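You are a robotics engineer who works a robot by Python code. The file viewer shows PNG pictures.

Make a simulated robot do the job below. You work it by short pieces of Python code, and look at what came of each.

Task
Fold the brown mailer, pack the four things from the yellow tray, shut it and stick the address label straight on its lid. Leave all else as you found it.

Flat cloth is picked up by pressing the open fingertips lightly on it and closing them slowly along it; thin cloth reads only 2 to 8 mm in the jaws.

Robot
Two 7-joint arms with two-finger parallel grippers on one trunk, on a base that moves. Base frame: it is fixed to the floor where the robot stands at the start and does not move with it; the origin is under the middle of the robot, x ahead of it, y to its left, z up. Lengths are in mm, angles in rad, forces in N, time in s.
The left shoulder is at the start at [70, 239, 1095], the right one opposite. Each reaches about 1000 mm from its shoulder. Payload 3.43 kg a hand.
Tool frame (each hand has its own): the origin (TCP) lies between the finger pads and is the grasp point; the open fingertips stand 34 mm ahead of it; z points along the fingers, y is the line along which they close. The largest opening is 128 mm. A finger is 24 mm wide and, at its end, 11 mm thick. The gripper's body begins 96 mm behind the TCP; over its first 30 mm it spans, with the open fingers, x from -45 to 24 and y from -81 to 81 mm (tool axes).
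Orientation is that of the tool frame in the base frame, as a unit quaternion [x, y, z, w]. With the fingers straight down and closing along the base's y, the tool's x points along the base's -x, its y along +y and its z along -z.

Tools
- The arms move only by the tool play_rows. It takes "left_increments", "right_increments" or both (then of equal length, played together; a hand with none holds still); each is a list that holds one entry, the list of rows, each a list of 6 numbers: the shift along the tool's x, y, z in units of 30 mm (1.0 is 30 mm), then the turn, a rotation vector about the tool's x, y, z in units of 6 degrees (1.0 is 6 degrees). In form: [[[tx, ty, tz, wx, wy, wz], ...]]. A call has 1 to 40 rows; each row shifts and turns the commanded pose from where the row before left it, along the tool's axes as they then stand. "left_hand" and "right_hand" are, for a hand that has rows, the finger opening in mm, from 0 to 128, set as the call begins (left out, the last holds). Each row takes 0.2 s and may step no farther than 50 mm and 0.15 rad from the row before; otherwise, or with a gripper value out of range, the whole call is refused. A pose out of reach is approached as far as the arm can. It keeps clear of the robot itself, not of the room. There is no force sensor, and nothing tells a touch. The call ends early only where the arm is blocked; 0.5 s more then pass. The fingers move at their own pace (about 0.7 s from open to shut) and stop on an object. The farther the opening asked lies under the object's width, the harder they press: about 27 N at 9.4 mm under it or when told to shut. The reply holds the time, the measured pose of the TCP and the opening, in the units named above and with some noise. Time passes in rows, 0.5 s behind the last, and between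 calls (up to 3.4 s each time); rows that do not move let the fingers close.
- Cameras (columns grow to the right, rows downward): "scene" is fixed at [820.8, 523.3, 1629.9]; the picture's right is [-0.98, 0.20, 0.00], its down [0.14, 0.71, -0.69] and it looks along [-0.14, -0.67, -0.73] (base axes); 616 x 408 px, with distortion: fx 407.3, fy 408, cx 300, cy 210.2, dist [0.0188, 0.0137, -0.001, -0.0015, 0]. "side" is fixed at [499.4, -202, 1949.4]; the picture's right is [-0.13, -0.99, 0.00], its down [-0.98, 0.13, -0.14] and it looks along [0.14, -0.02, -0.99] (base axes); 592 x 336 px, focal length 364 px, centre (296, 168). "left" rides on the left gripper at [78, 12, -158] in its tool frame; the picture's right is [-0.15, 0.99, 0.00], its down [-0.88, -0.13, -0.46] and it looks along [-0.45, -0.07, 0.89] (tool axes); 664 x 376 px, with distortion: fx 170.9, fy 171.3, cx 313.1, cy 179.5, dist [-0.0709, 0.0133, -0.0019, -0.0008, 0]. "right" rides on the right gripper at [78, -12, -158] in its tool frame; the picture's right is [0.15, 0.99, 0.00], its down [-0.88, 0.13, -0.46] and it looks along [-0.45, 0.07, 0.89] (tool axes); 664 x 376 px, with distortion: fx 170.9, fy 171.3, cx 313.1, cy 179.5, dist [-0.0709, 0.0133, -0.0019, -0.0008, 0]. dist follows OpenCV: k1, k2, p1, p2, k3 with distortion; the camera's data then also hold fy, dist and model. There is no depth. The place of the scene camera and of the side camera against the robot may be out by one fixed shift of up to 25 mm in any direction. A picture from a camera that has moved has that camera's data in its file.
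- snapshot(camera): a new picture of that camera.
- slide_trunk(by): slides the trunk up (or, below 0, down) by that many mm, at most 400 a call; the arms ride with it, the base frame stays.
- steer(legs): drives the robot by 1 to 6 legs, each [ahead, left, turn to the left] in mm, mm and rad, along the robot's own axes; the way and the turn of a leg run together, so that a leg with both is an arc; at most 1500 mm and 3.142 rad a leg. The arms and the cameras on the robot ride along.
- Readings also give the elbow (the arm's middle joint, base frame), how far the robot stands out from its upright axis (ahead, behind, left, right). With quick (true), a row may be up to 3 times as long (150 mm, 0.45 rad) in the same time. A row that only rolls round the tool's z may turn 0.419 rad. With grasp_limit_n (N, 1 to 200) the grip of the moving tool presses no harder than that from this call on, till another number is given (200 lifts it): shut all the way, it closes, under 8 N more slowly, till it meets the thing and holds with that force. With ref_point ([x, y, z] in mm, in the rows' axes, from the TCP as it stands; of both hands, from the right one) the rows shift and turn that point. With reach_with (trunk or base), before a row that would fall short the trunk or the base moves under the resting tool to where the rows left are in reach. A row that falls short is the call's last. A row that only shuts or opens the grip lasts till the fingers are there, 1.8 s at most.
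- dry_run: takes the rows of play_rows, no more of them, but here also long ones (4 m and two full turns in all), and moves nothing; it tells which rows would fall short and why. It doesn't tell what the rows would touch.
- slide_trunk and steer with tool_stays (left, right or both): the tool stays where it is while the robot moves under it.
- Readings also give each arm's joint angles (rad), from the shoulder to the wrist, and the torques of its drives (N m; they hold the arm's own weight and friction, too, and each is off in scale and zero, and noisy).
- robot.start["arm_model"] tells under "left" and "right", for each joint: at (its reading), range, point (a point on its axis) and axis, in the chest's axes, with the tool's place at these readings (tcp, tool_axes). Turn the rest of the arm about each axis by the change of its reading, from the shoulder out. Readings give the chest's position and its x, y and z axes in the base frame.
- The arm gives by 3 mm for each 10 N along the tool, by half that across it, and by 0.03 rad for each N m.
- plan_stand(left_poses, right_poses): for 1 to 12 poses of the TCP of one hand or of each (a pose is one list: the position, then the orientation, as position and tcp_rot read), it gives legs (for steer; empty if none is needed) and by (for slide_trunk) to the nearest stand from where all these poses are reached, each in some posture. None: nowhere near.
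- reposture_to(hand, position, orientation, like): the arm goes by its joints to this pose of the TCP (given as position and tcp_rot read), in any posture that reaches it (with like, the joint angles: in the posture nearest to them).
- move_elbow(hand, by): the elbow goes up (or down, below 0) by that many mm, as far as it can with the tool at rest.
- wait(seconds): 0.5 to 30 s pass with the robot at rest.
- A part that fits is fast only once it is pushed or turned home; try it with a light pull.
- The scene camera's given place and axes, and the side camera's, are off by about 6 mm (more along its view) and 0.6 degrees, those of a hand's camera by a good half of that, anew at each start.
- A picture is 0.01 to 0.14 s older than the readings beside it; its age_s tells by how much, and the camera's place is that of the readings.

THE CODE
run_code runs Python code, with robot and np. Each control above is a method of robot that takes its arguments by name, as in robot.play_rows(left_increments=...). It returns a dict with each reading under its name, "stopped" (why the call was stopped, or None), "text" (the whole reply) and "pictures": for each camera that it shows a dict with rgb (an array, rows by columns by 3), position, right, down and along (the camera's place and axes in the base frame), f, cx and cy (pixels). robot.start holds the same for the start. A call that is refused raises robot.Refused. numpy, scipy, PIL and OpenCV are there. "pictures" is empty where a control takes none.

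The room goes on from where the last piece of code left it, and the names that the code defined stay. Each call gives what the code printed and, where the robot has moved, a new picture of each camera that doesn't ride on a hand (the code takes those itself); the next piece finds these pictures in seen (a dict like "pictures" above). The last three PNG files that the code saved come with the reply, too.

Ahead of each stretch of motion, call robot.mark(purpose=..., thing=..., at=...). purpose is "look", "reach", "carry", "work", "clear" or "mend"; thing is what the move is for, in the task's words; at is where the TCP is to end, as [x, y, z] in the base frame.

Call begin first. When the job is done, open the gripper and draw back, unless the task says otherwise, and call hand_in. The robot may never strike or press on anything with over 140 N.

Request:
begin()

```text
The code runs in /workdir/runs/start0.
time_s: 0.0
left_position: [699.9, -14.3, 1108.1]
left_tcp_rot: [0.0, 1.0, 0.0, -0.002]
left_width: 127.9
left_joint angles: [1.92, 0.028, -1.484, 0.888, -1.354, 1.859, -2.234]
left_joint torques: [28.74, 0.42, 6.52, 0.53, 0.06, -0.12, -0.15]
left_elbow: [472.6, 216.8, 1242.5]
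right_position: [401.4, -334.0, 1077.6]
right_tcp_rot: [0.0, 1.0, 0.001, -0.001]
right_width: 128.3
right_joint angles: [-0.136, 2.342, 0.398, 2.225, 2.306, -1.264, 0.75]
right_joint torques: [9.03, 12.85, 4.63, -5.35, 0.25, -0.05, -0.03]
right_elbow: [140.1, -537.8, 1396.1]
trunk travel left (down, up): [-575.0, 365.0]
robot x, y, heading: [-3.2, -0.1, -0.002]
stands out: [755.0, 299.0, 302.0, 626.0]
chest position: [3.8, -1.2, 1094.7]
chest axes: [[1.0, 0.0, -0.0037], [0.0, 1.0, 0.0015], [0.0037, -0.0015, 1.0]]
at 0 s; pictures: scene, side
```

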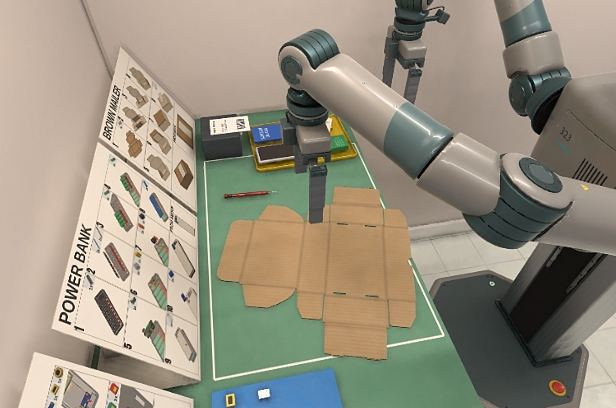

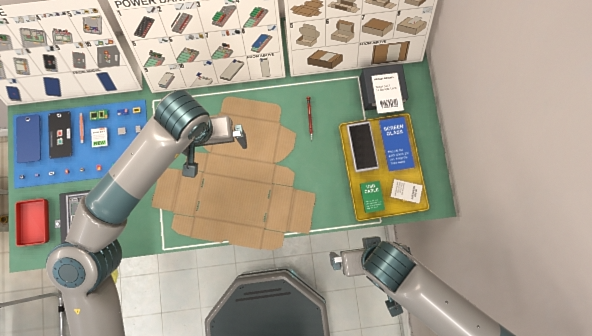

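```python
import cv2, json
from PIL import Image
print(robot.start.keys())
for k,v in robot.start.items():
    if k not in ('pictures','text'): print(k, v)
def save(img,name,s=1,box=None):
    if box is not None:
        x0,y0,x1,y1=box; img=img[y0:y1,x0:x1]
    im=cv2.resize(img,None,fx=s,fy=s,interpolation=cv2.INTER_CUBIC)
    Image.fromarray(im).save(name)
P=robot.start['pictures']
for c in P: print(c,{k:v for k,v in P[c].items() if k!='rgb'})
L=robot.snapshot(camera='left'); R=robot.snapshot(camera='right')
print(L.keys()); print(L['text'])
save(P['scene']['rgb'],'a.png',3)
save(L['pictures']['left']['rgb'],'b.png',2.5)
save(R['pictures']['right']['rgb'],'c.png',2.5)
```

```text
dict_keys(['stopped', 'text', 'time_s', 'left_position', 'left_tcp_rot', 'left_width', 'left_joint angles', 'left_joint torques', 'left_elbow', 'right_position', 'right_tcp_rot', 'right_width', 'right_joint angles', 'right_joint torques', 'right_elbow', 'trunk travel left (down, up)', 'robot x, y, heading', 'stands out', 'chest position', 'chest axes', 'pictures', 'arm_model'])
stopped None
time_s 0.0
left_position [699.9, -14.3, 1108.1]
left_tcp_rot [0.0, 1.0, 0.0, -0.002]
left_width 127.9
left_joint angles [1.92, 0.028, -1.484, 0.888, -1.354, 1.859, -2.234]
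left_joint torques [28.74, 0.42, 6.52, 0.53, 0.06, -0.12, -0.15]
left_elbow [472.6, 216.8, 1242.5]
right_position [401.4, -334.0, 1077.6]
right_tcp_rot [0.0, 1.0, 0.001, -0.001]
right_width 128.3
right_joint angles [-0.136, 2.342, 0.398, 2.225, 2.306, -1.264, 0.75]
right_joint torques [9.03, 12.85, 4.63, -5.35, 0.25, -0.05, -0.03]
right_elbow [140.1, -537.8, 1396.1]
trunk travel left (down, up) [-575.0, 365.0]
robot x, y, heading [-3.2, -0.1, -0.002]
stands out [755.0, 299.0, 302.0, 626.0]
chest position [3.8, -1.2, 1094.7]
chest axes [[1.0, 0.0, -0.0037], [0.0, 1.0, 0.0015], [0.0037, -0.0015, 1.0]]
arm_model {'left': {'at': [1.91986, 0.02862, -1.48388, 0.8889, -1.35403, 1.85912, -2.2342], 'range': [[-1.15192, 2.96706], [-0.40143, 2.56563], [-2.56563, 2.56563], [0.03491, 2.51327], [-2.86234, 2.86234], [-2.00713, 2.00713], [-3.00197, 3.00197]], 'point': [[66.0, 164.9, 0.4], [66.0, 241.1, 0.2], [186.5, 244.8, 44.6], [467.7, 221.1, 151.2], [554.9, 161.0, 189.3], [689.7, -11.7, 255.6], [690.0, -11.8, 200.6]], 'axis': [[0.0, -1.0, 0.0015], [-0.3456, 0.0014, 0.9384], [-0.938, -0.0292, -0.3454], [0.3466, -0.0882, -0.9339], [-0.5887, 0.7547, -0.2898], [0.7878, 0.616, 0.0039], [-0.0065, 0.002, 1.0]], 'slides': [False, False, False, False, False, False, False], 'tcp': [691.2, -12.2, 19.6], 'tool_axes': [[-1.0, -0.0002, -0.0065], [-0.0002, 1.0, -0.002], [0.0065, -0.002, -1.0]]}, 'right': {'at': [-0.13544, 2.34258, 0.39724, 2.22529, 2.30488, -1.26275, 0.75032], 'range': [[-1.15192, 2.96706], [-0.40143, 2.56563], [-2.56563, 2.56563], [0.03491, 2.51327], [-2.86234, 2.86234], [-2.00713, 2.00713], [-3.00197, 3.00197]], 'point': [[66.0, -161.6, 0.8], [66.0, -237.8, 1.0], [77.7, -329.8, 90.0], [136.2, -535.5, 302.6], [232.7, -478.7, 291.3], [392.6, -329.9, 222.6], [392.9, -330.0, 167.6]],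 'axis': [[0.0, -1.0, 0.0015], [-0.9913, 0.0002, 0.1314], [0.0917, -0.7156, 0.6925], [-0.2966, 0.6442, 0.705], [0.6983, 0.6499, -0.3], [0.6823, -0.731, 0.0049], [0.0058, -0.0013, -1.0]], 'slides': [False, False, False, False, False, False, False], 'tcp': [393.9, -330.3, -13.4], 'tool_axes': [[-1.0, -0.0007, -0.0058], [-0.0007, 1.0, -0.0013], [0.0058, -0.0013, -1.0]]}}
scene {'position': array([ 820.8,  523.3, 1629.9]), 'right': array([-0.98  ,  0.1992,  0.    ]), 'down': array([ 0.1448,  0.7124, -0.6867]), 'along': array([-0.1368, -0.6729, -0.727 ]), 'f': 407.3, 'cx': 300.0, 'cy': 210.2, 'fy': 408.0, 'dist': array([ 0.0188,  0.0137, -0.001 , -0.0015,  0.    ]), 'model': 'radial', 'age_s': 0.123}
right {'position': array([ 323.6, -344.9, 1234.9]), 'right': array([-0.1472,  0.9891,  0.0022]), 'down': array([0.8806, 0.1301, 0.4557]), 'along': array([ 0.4505,  0.069 , -0.8901]), 'f': 170.9, 'cx': 313.1, 'cy': 179.5, 'fy': 171.3, 'dist': array([-0.0709,  0.0133, -0.0019, -0.0008,  0.    ]), 'model': 'radial', 'age_s': 0.131}
left {'position': array([ 622.2,   -3.7, 1266.4]), 'right': array([1.473e-01, 9.891e-01, 1.000e-04]), 'down': array([ 0.8808, -0.1312,  0.4551]), 'along': array([ 0.4501, -0.0669, -0.8904]), 'f': 170.9, 'cx': 313.1, 'cy': 179.5, 'fy': 171.3, 'dist': array([-0.0709,  0.0133, -0.0019, -0.0008,  0.    ]), 'model': 'radial', 'age_s': 0.105}
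side {'position': array([ 499.4, -202. , 1949.4]), 'right': array([-0.1283, -0.9917,  0.    ]), 'down': array([-0.9814,  0.127 , -0.144 ]), 'along': array([ 0.1428, -0.0185, -0.9896]), 'f': 364.4, 'cx': 296.0, 'cy': 168.0, 'age_s': 0.131}
dict_keys(['stopped', 'text', 'taken', 'pictures'])
taken
at 0 s; pictures: a.png, b.png, c.png
```

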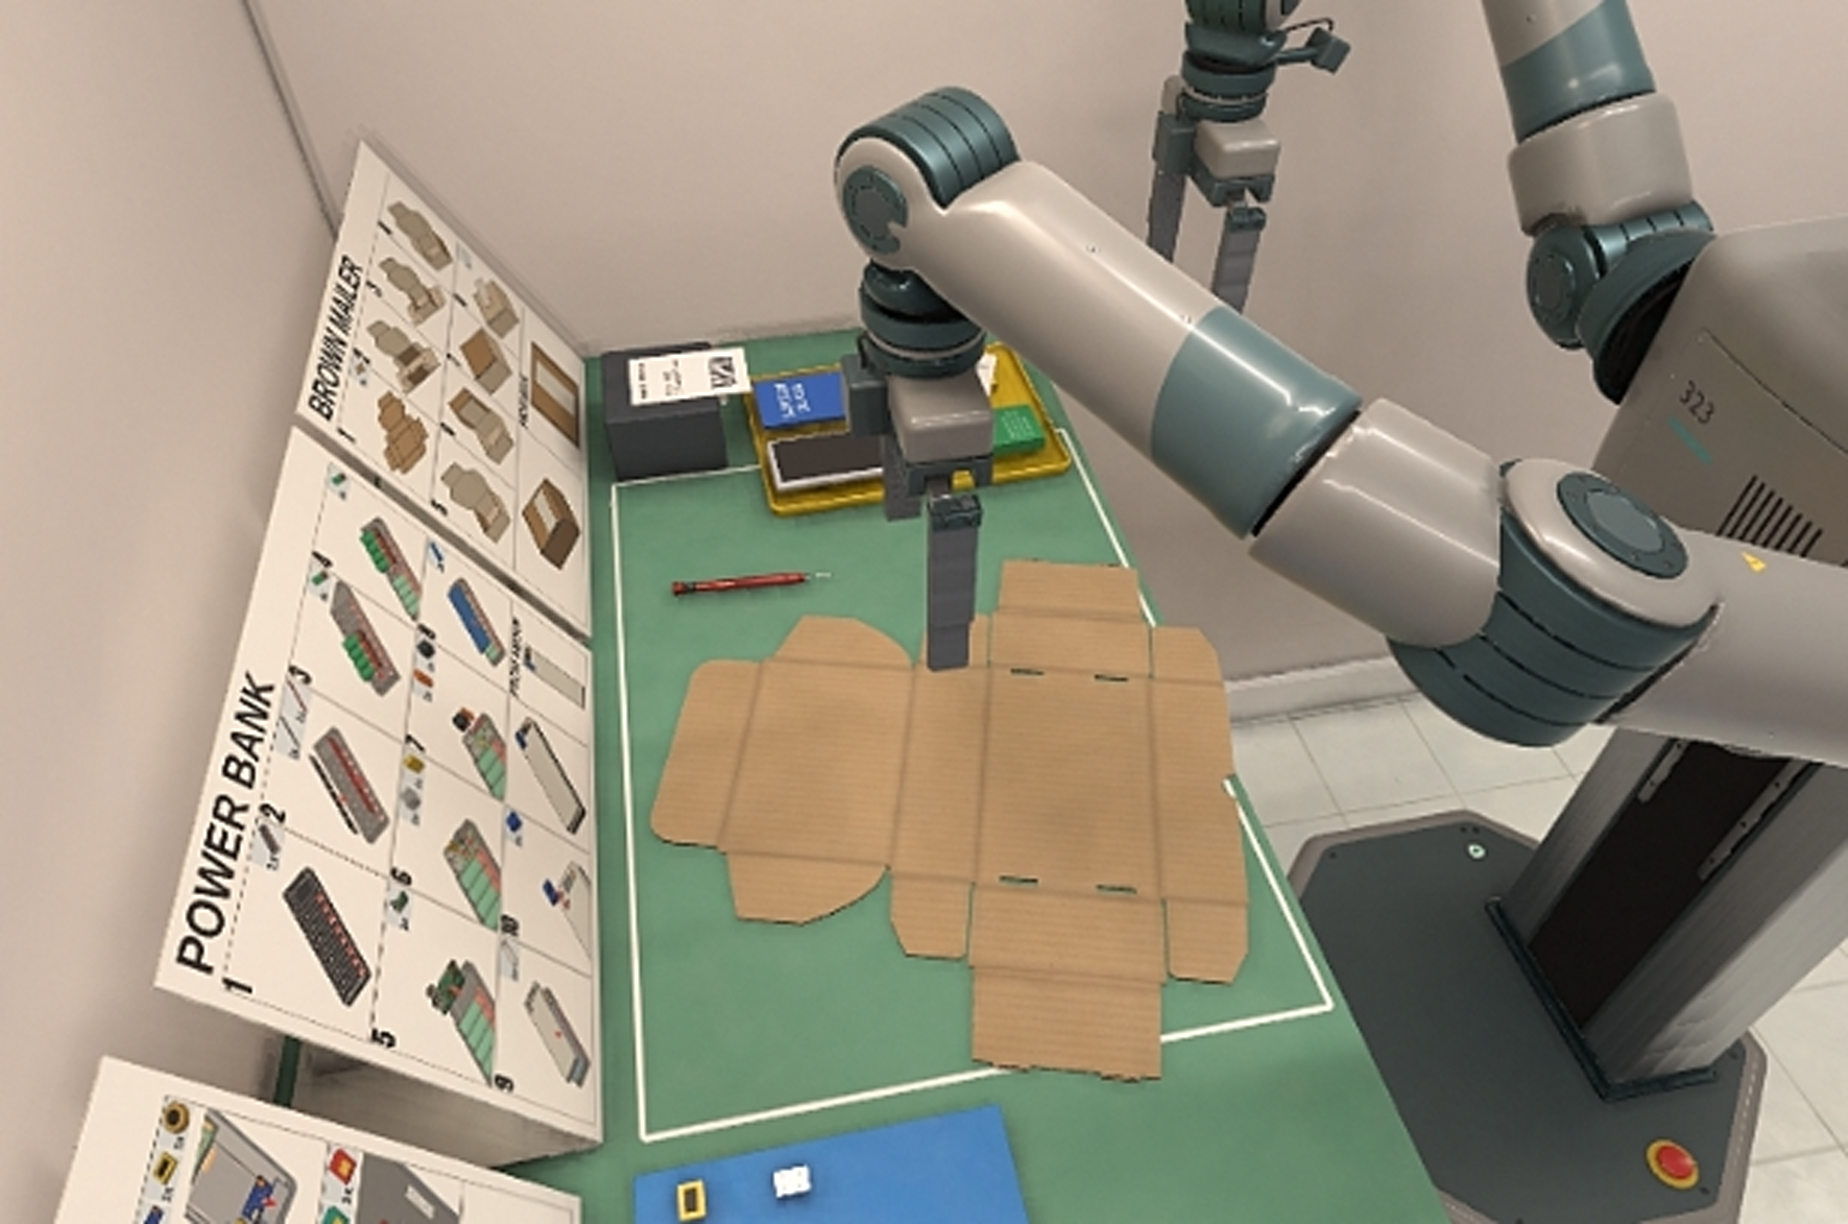

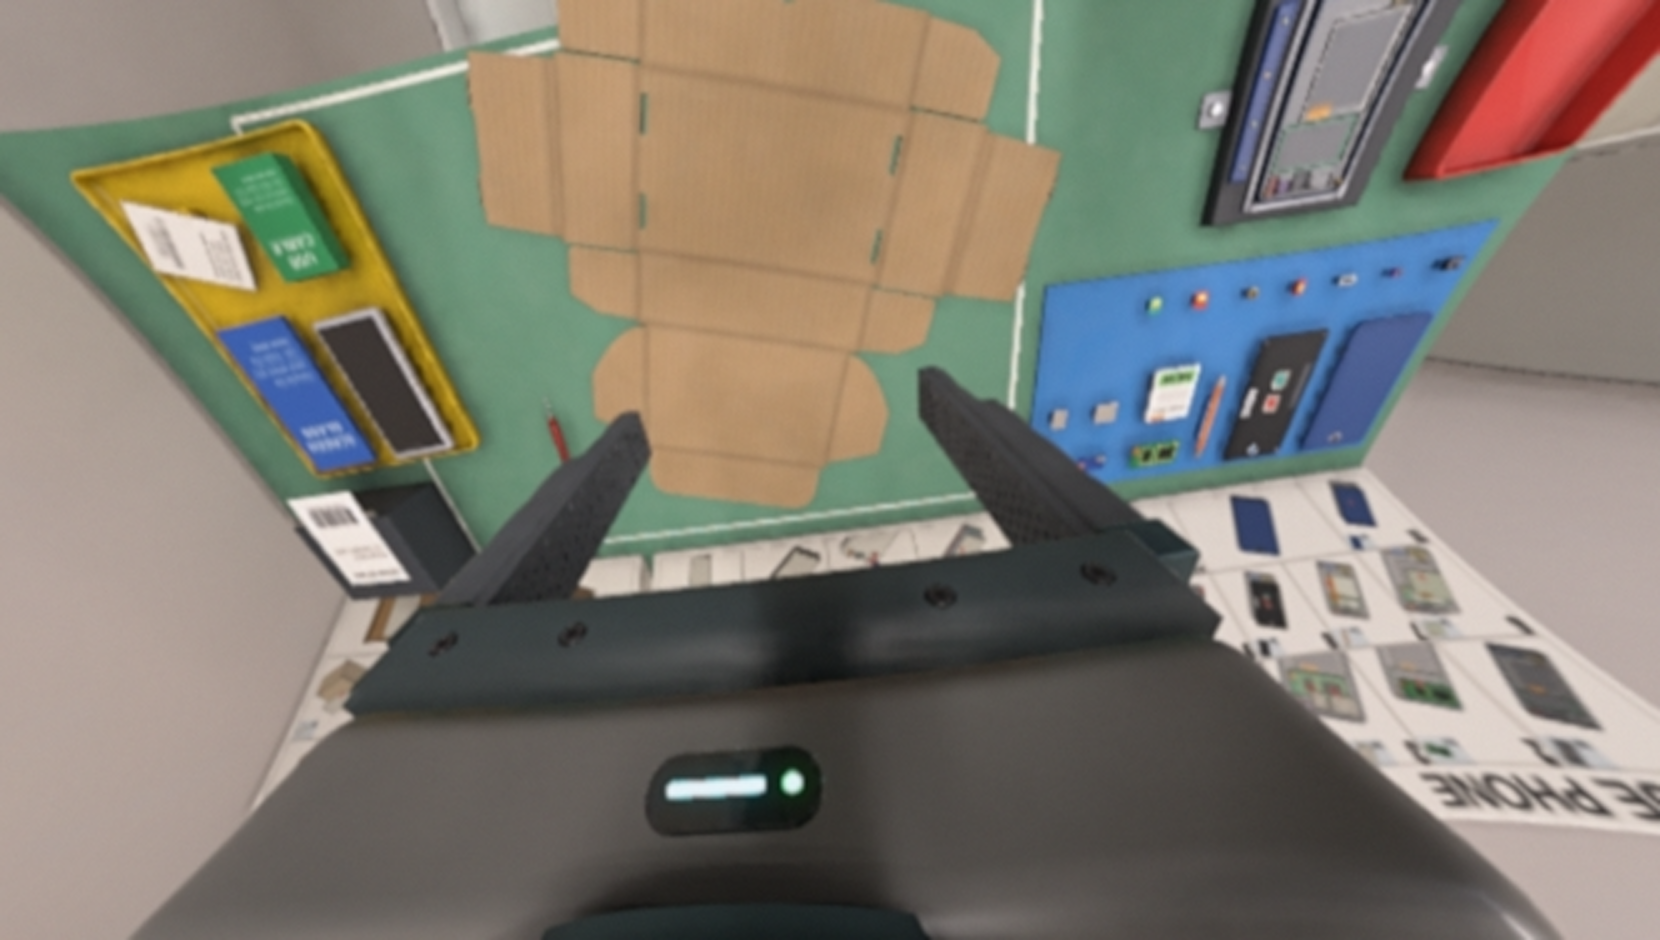

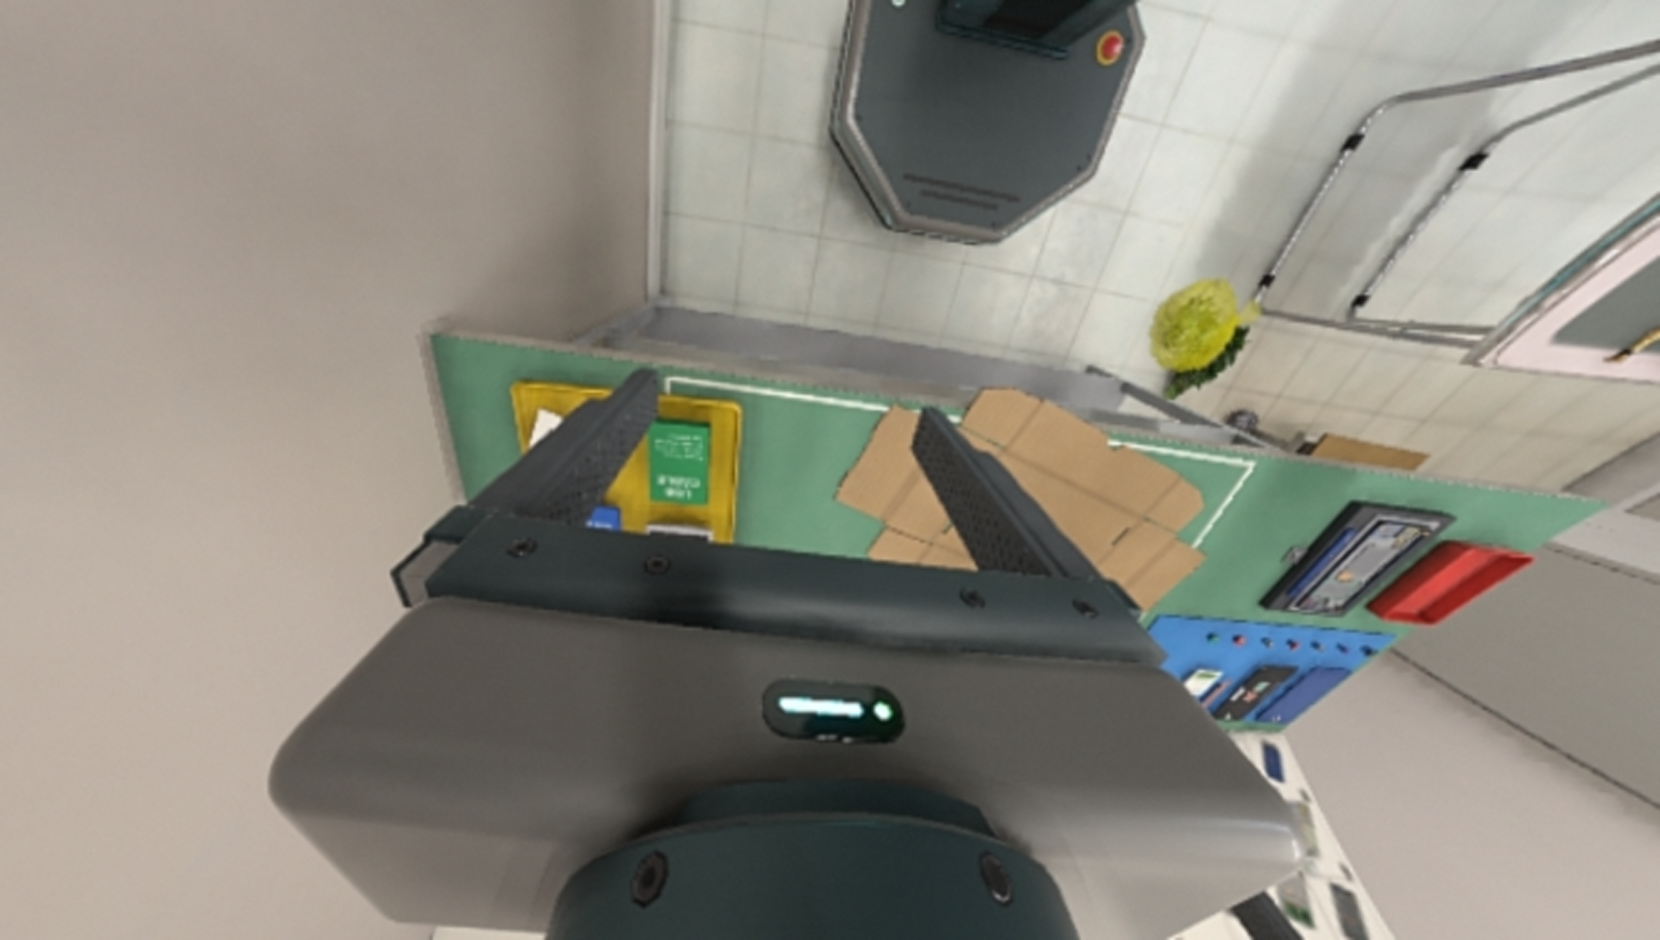

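```python
def snap(c,n=1):
    ims=[];p=None
    for i in range(n):
        p=robot.snapshot(camera=c)['pictures'][c]; ims.append(p['rgb'].astype(np.float32))
    p=dict(p); p['rgb']=np.clip(np.mean(ims,0)+.5,0,255).astype(np.uint8); return p
S0=snap('scene',8); D0=snap('side',8); L0=snap('left',6); R0=snap('right',6)
save(D0['rgb'],'a.png',3)
save(D0['rgb'],'b.png',10,(280,0,440,85))
im=S0['rgb'][40:220,90:205]
im=cv2.rotate(im,cv2.ROTATE_90_CLOCKWISE)
save(im,'c.png',9)
```

```text
at 0 s; pictures: a.png, b.png, c.png
```

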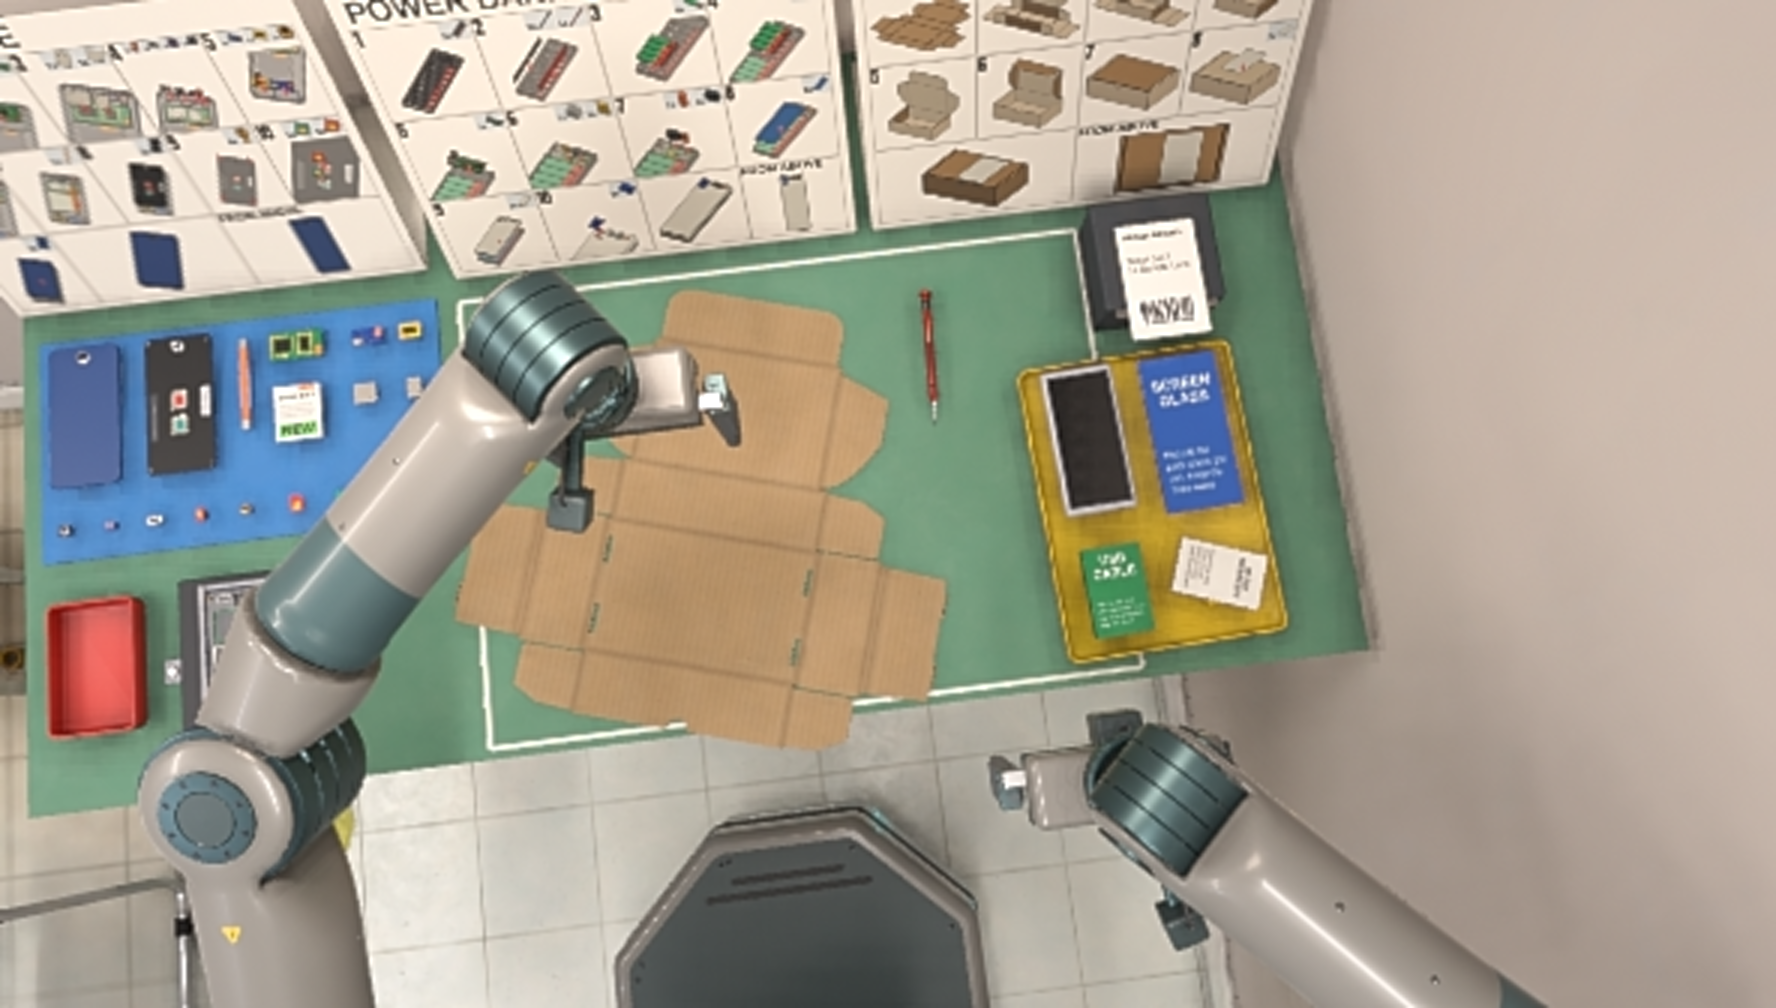

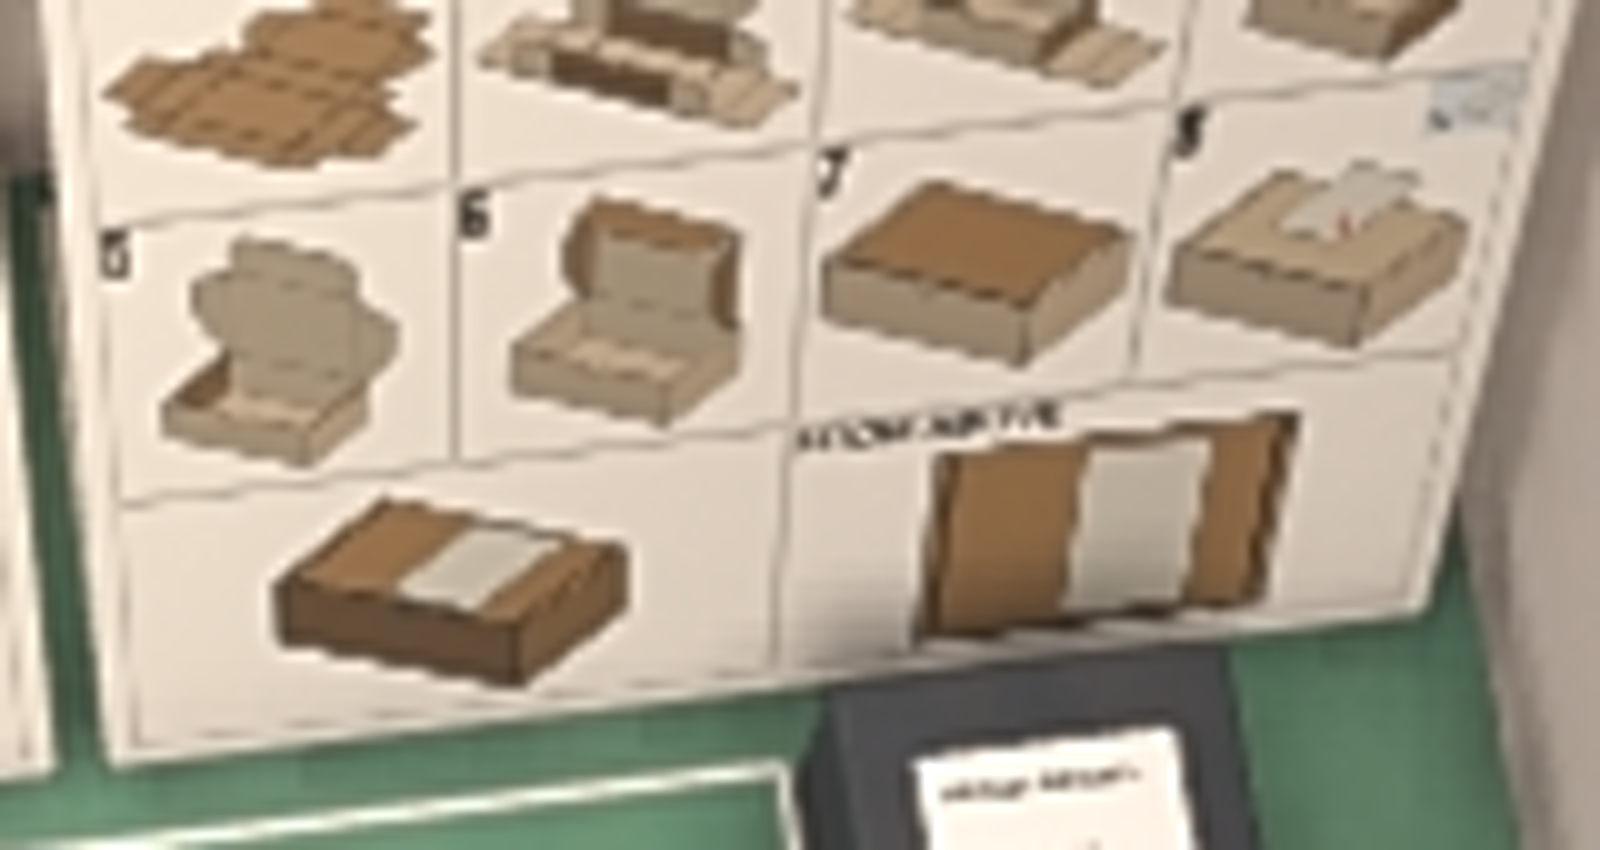

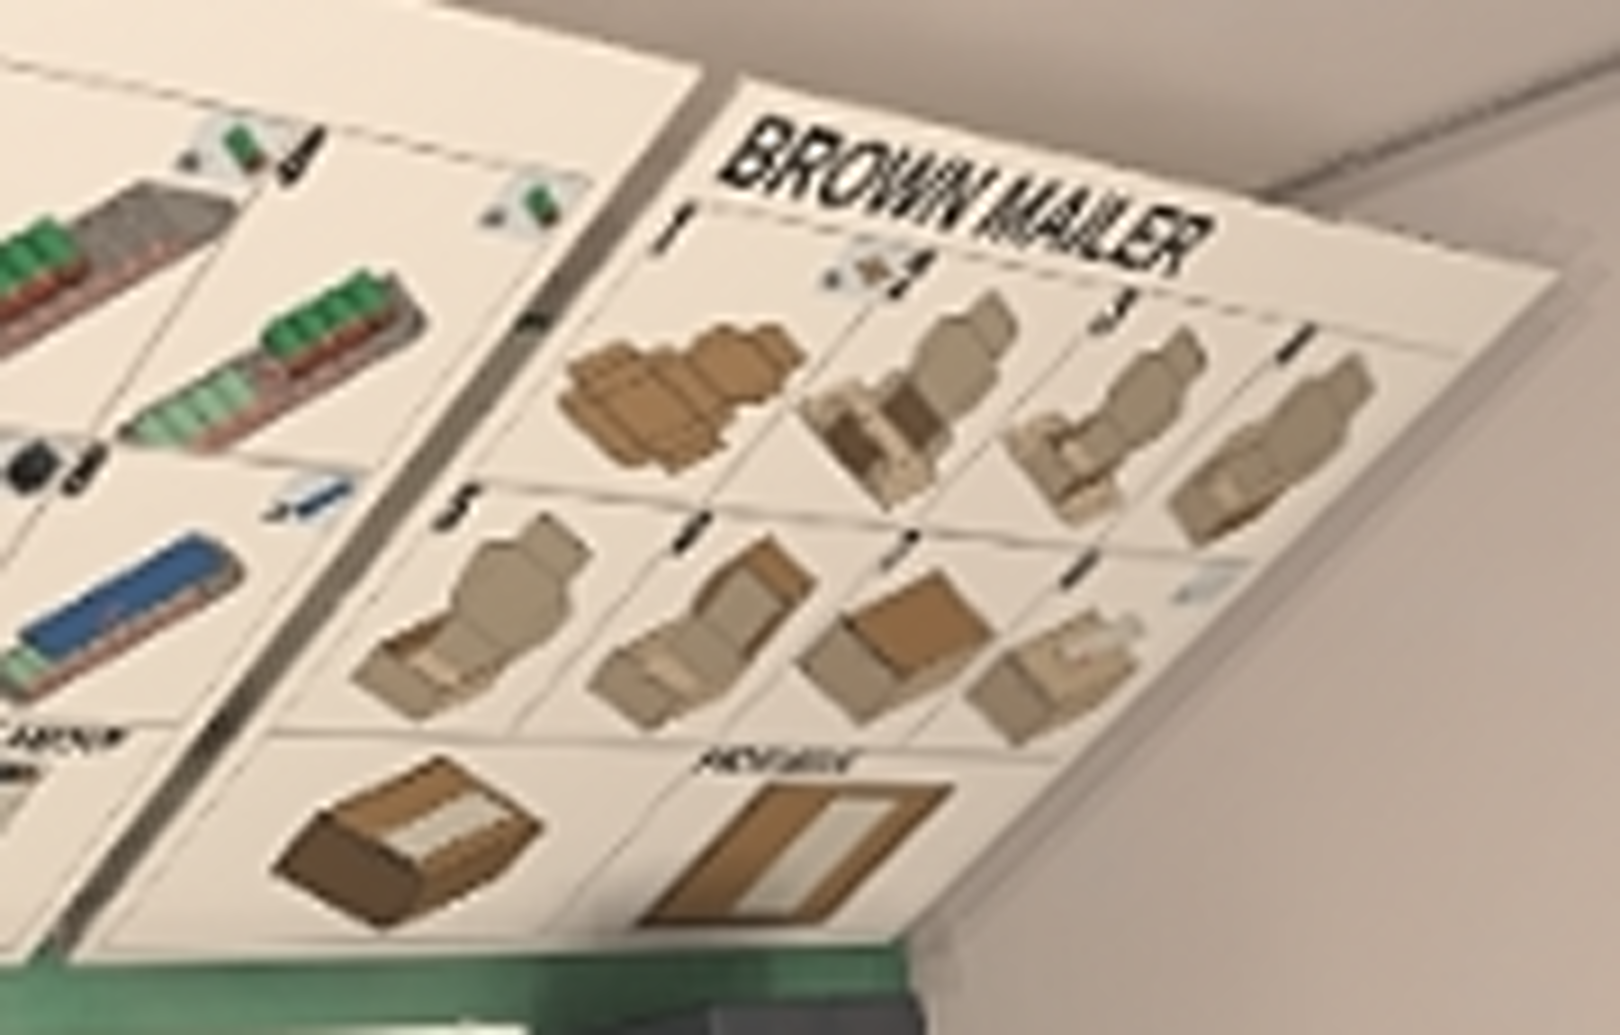

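```python
from scipy.spatial.transform import Rotation as Rot
from scipy.optimize import least_squares
def camK(p):
    return np.array([[p['f'],0,p['cx']],[0,p.get('fy',p['f']),p['cy']],[0,0,1.]]), np.array(p.get('dist',np.zeros(5)),float)
def camR(p):
    M=np.array([p['right'],p['down'],p['along']],float)
    u,s,vt=np.linalg.svd(M); return u@vt
def proj(p,X):
    X=np.atleast_2d(np.array(X,float)); K,d=camK(p)
    Y=(X-p['position'])@camR(p).T
    x=Y[:,0]/Y[:,2]; y=Y[:,1]/Y[:,2]; r2=x*x+y*y
    k=1+d[0]*r2+d[1]*r2**2+d[4]*r2**3
    xd=x*k+2*d[2]*x*y+d[3]*(r2+2*x*x); yd=y*k+d[2]*(r2+2*y*y)+2*d[3]*x*y
    return np.c_[K[0,0]*xd+K[0,2],K[1,1]*yd+K[1,2]]
def ray(p,uv):
    uv=np.atleast_2d(np.array(uv,float)); K,d=camK(p)
    n=cv2.undistortPointsIter(uv.reshape(-1,1,2),K,d,None,None,(cv2.TERM_CRITERIA_COUNT|cv2.TERM_CRITERIA_EPS,100,1e-9)).reshape(-1,2)
    v=np.c_[n,np.ones(len(n))]@camR(p); return v/np.linalg.norm(v,axis=1,keepdims=True)
def onz(p,uv,z):
    v=ray(p,uv); t=(z-p['position'][2])/v[:,2]; return p['position']+v*t[:,None]
def tri(obs):
    A=np.zeros((3,3));b=np.zeros(3)
    for p,uv in obs:
        v=ray(p,uv)[0]; M=np.eye(3)-np.outer(v,v); A+=M; b+=M@p['position']
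    X=np.linalg.solve(A,b)
    return X,[np.round(proj(p,X)[0]-uv,1) for p,uv in obs]
def gridsave(img,name,s,box,step=10):
    x0,y0,x1,y1=box
    im=cv2.resize(img[y0:y1,x0:x1],None,fx=s,fy=s,interpolation=cv2.INTER_CUBIC).copy()
    for x in range((x0//step+1)*step,x1,step):
        X=int((x-x0+.5)*s); cv2.line(im,(X,0),(X,12),(255,0,0),1)
        if x%(2*step)==0: cv2.putText(im,str(x),(X-14,26),0,.45,(255,0,0),1)
    for y in range((y0//step+1)*step,y1,step):
        Y=int((y-y0+.5)*s); cv2.line(im,(0,Y),(12,Y),(255,0,0),1)
        if y%(2*step)==0: cv2.putText(im,str(y),(14,Y+4),0,.45,(255,0,0),1)
    Image.fromarray(im).save(name)
np.set_printoptions(precision=2,suppress=True,linewidth=160)
gridsave(S0['rgb'],'a.png',6,(200,170,450,390))
gridsave(D0['rgb'],'b.png',8,(140,85,330,260))
gridsave(L0['rgb'],'c.png',6,(175,0,435,225))
```

```text
at 0 s; pictures: a.png, b.png, c.png
```

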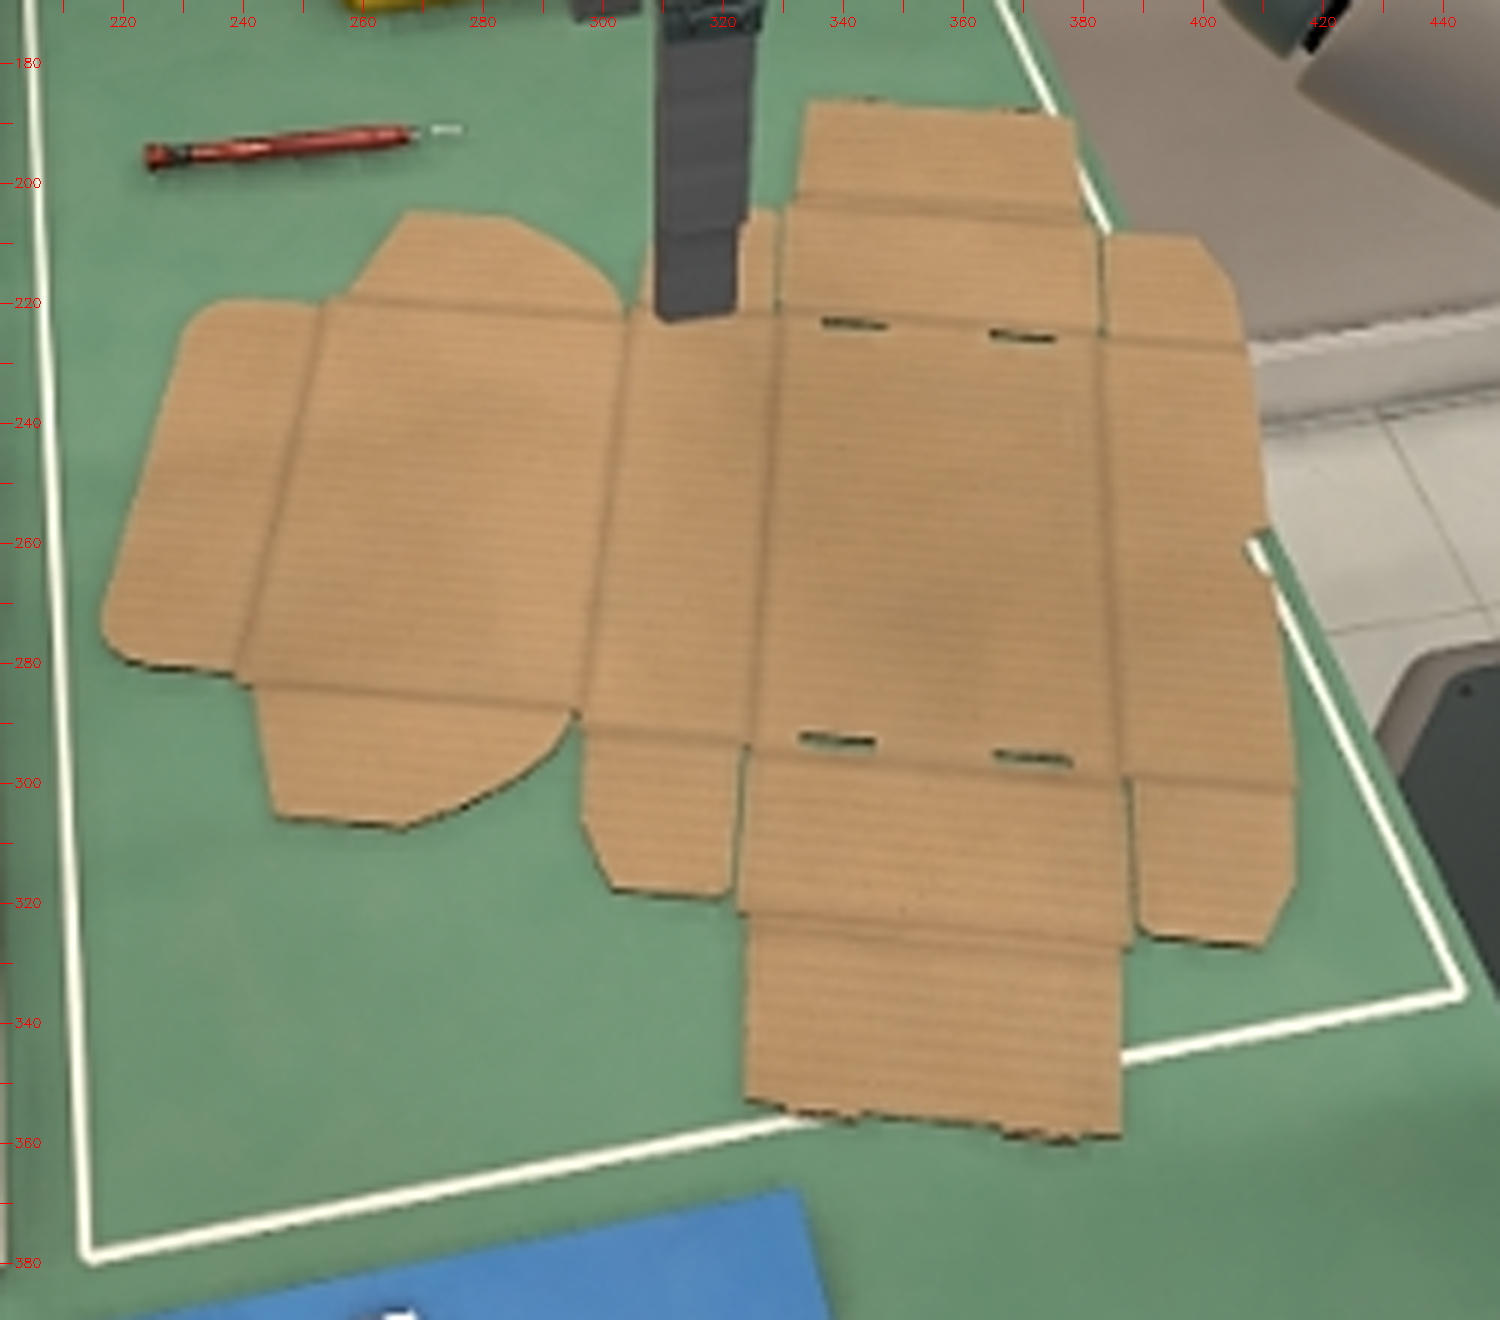

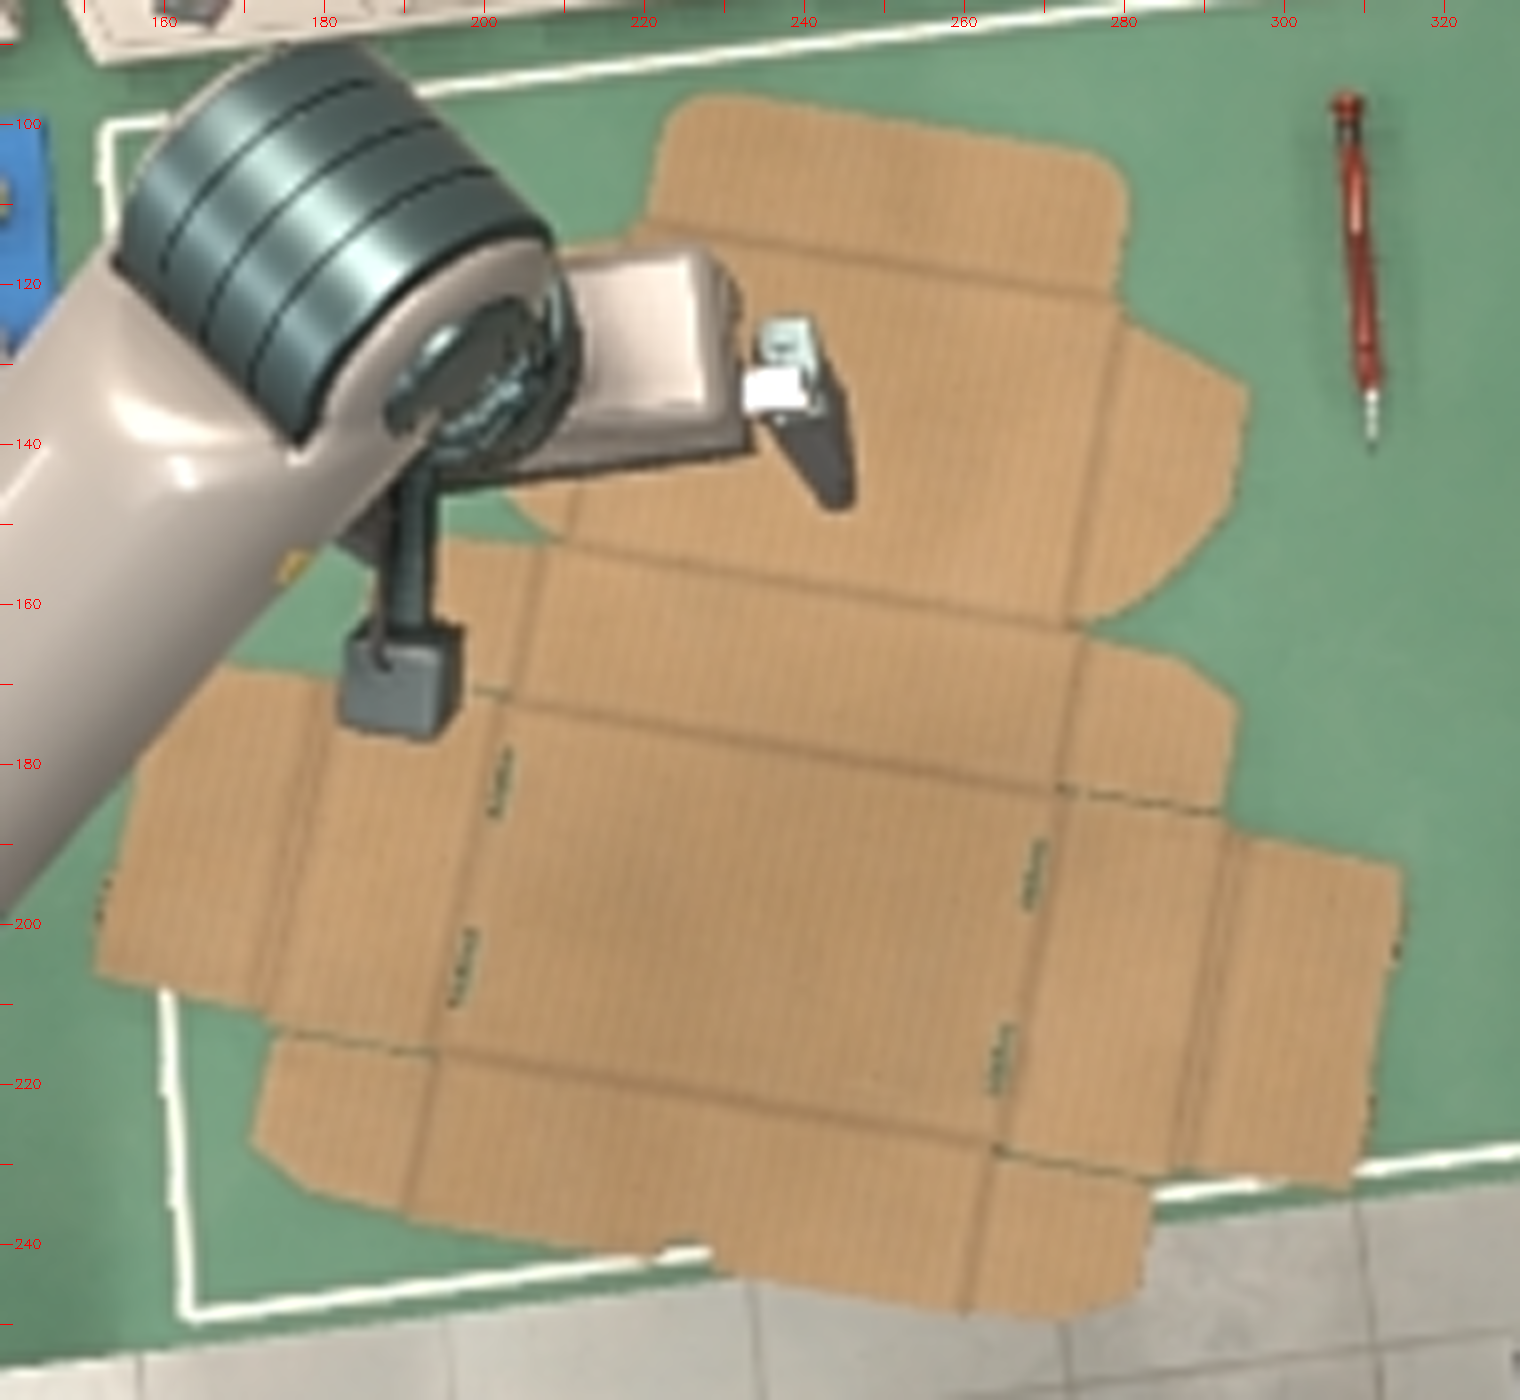

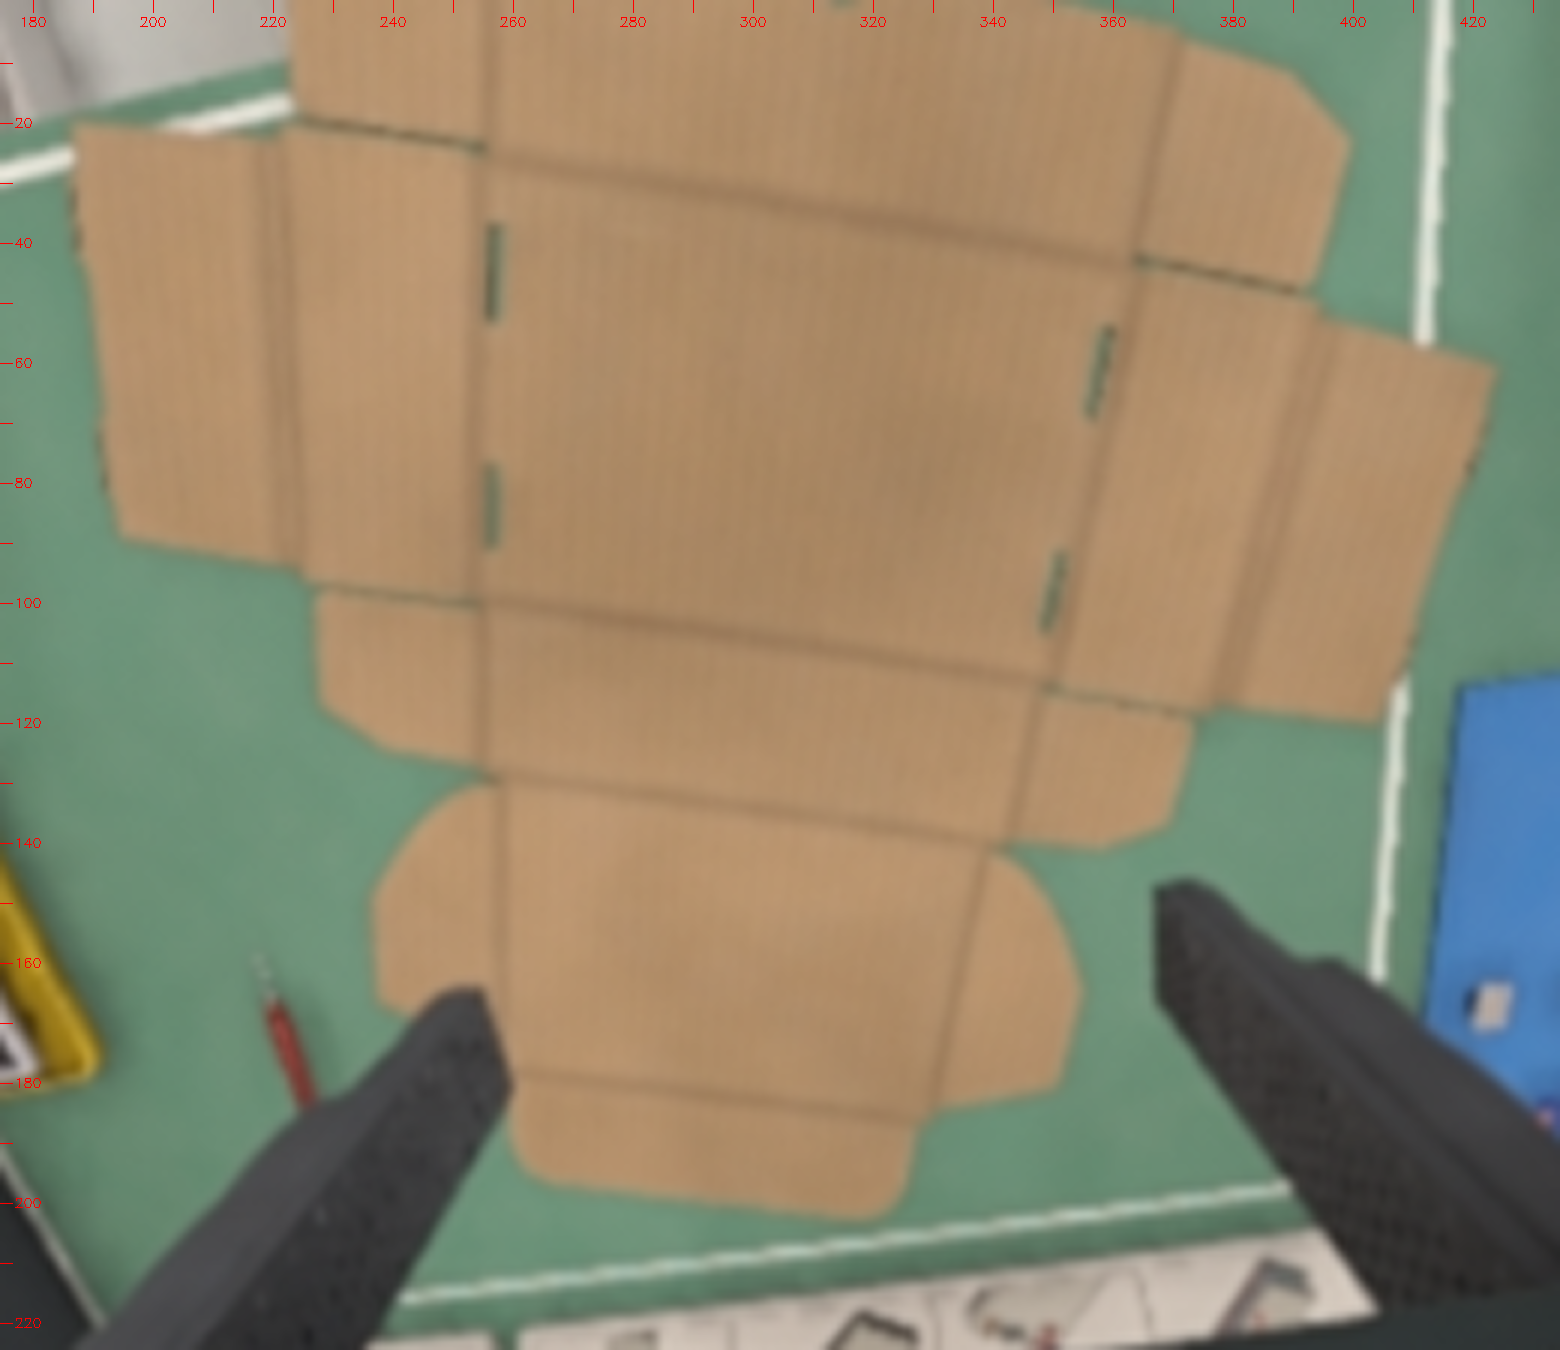

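```python
gridsave(R0['rgb'],'a.png',5,(160,115,510,260))
gridsave(S0['rgb'],'b.png',7,(190,40,430,235))
gridsave(D0['rgb'],'c.png',8,(315,55,470,290))
```

```text
at 0 s; pictures: a.png, b.png, c.png
```

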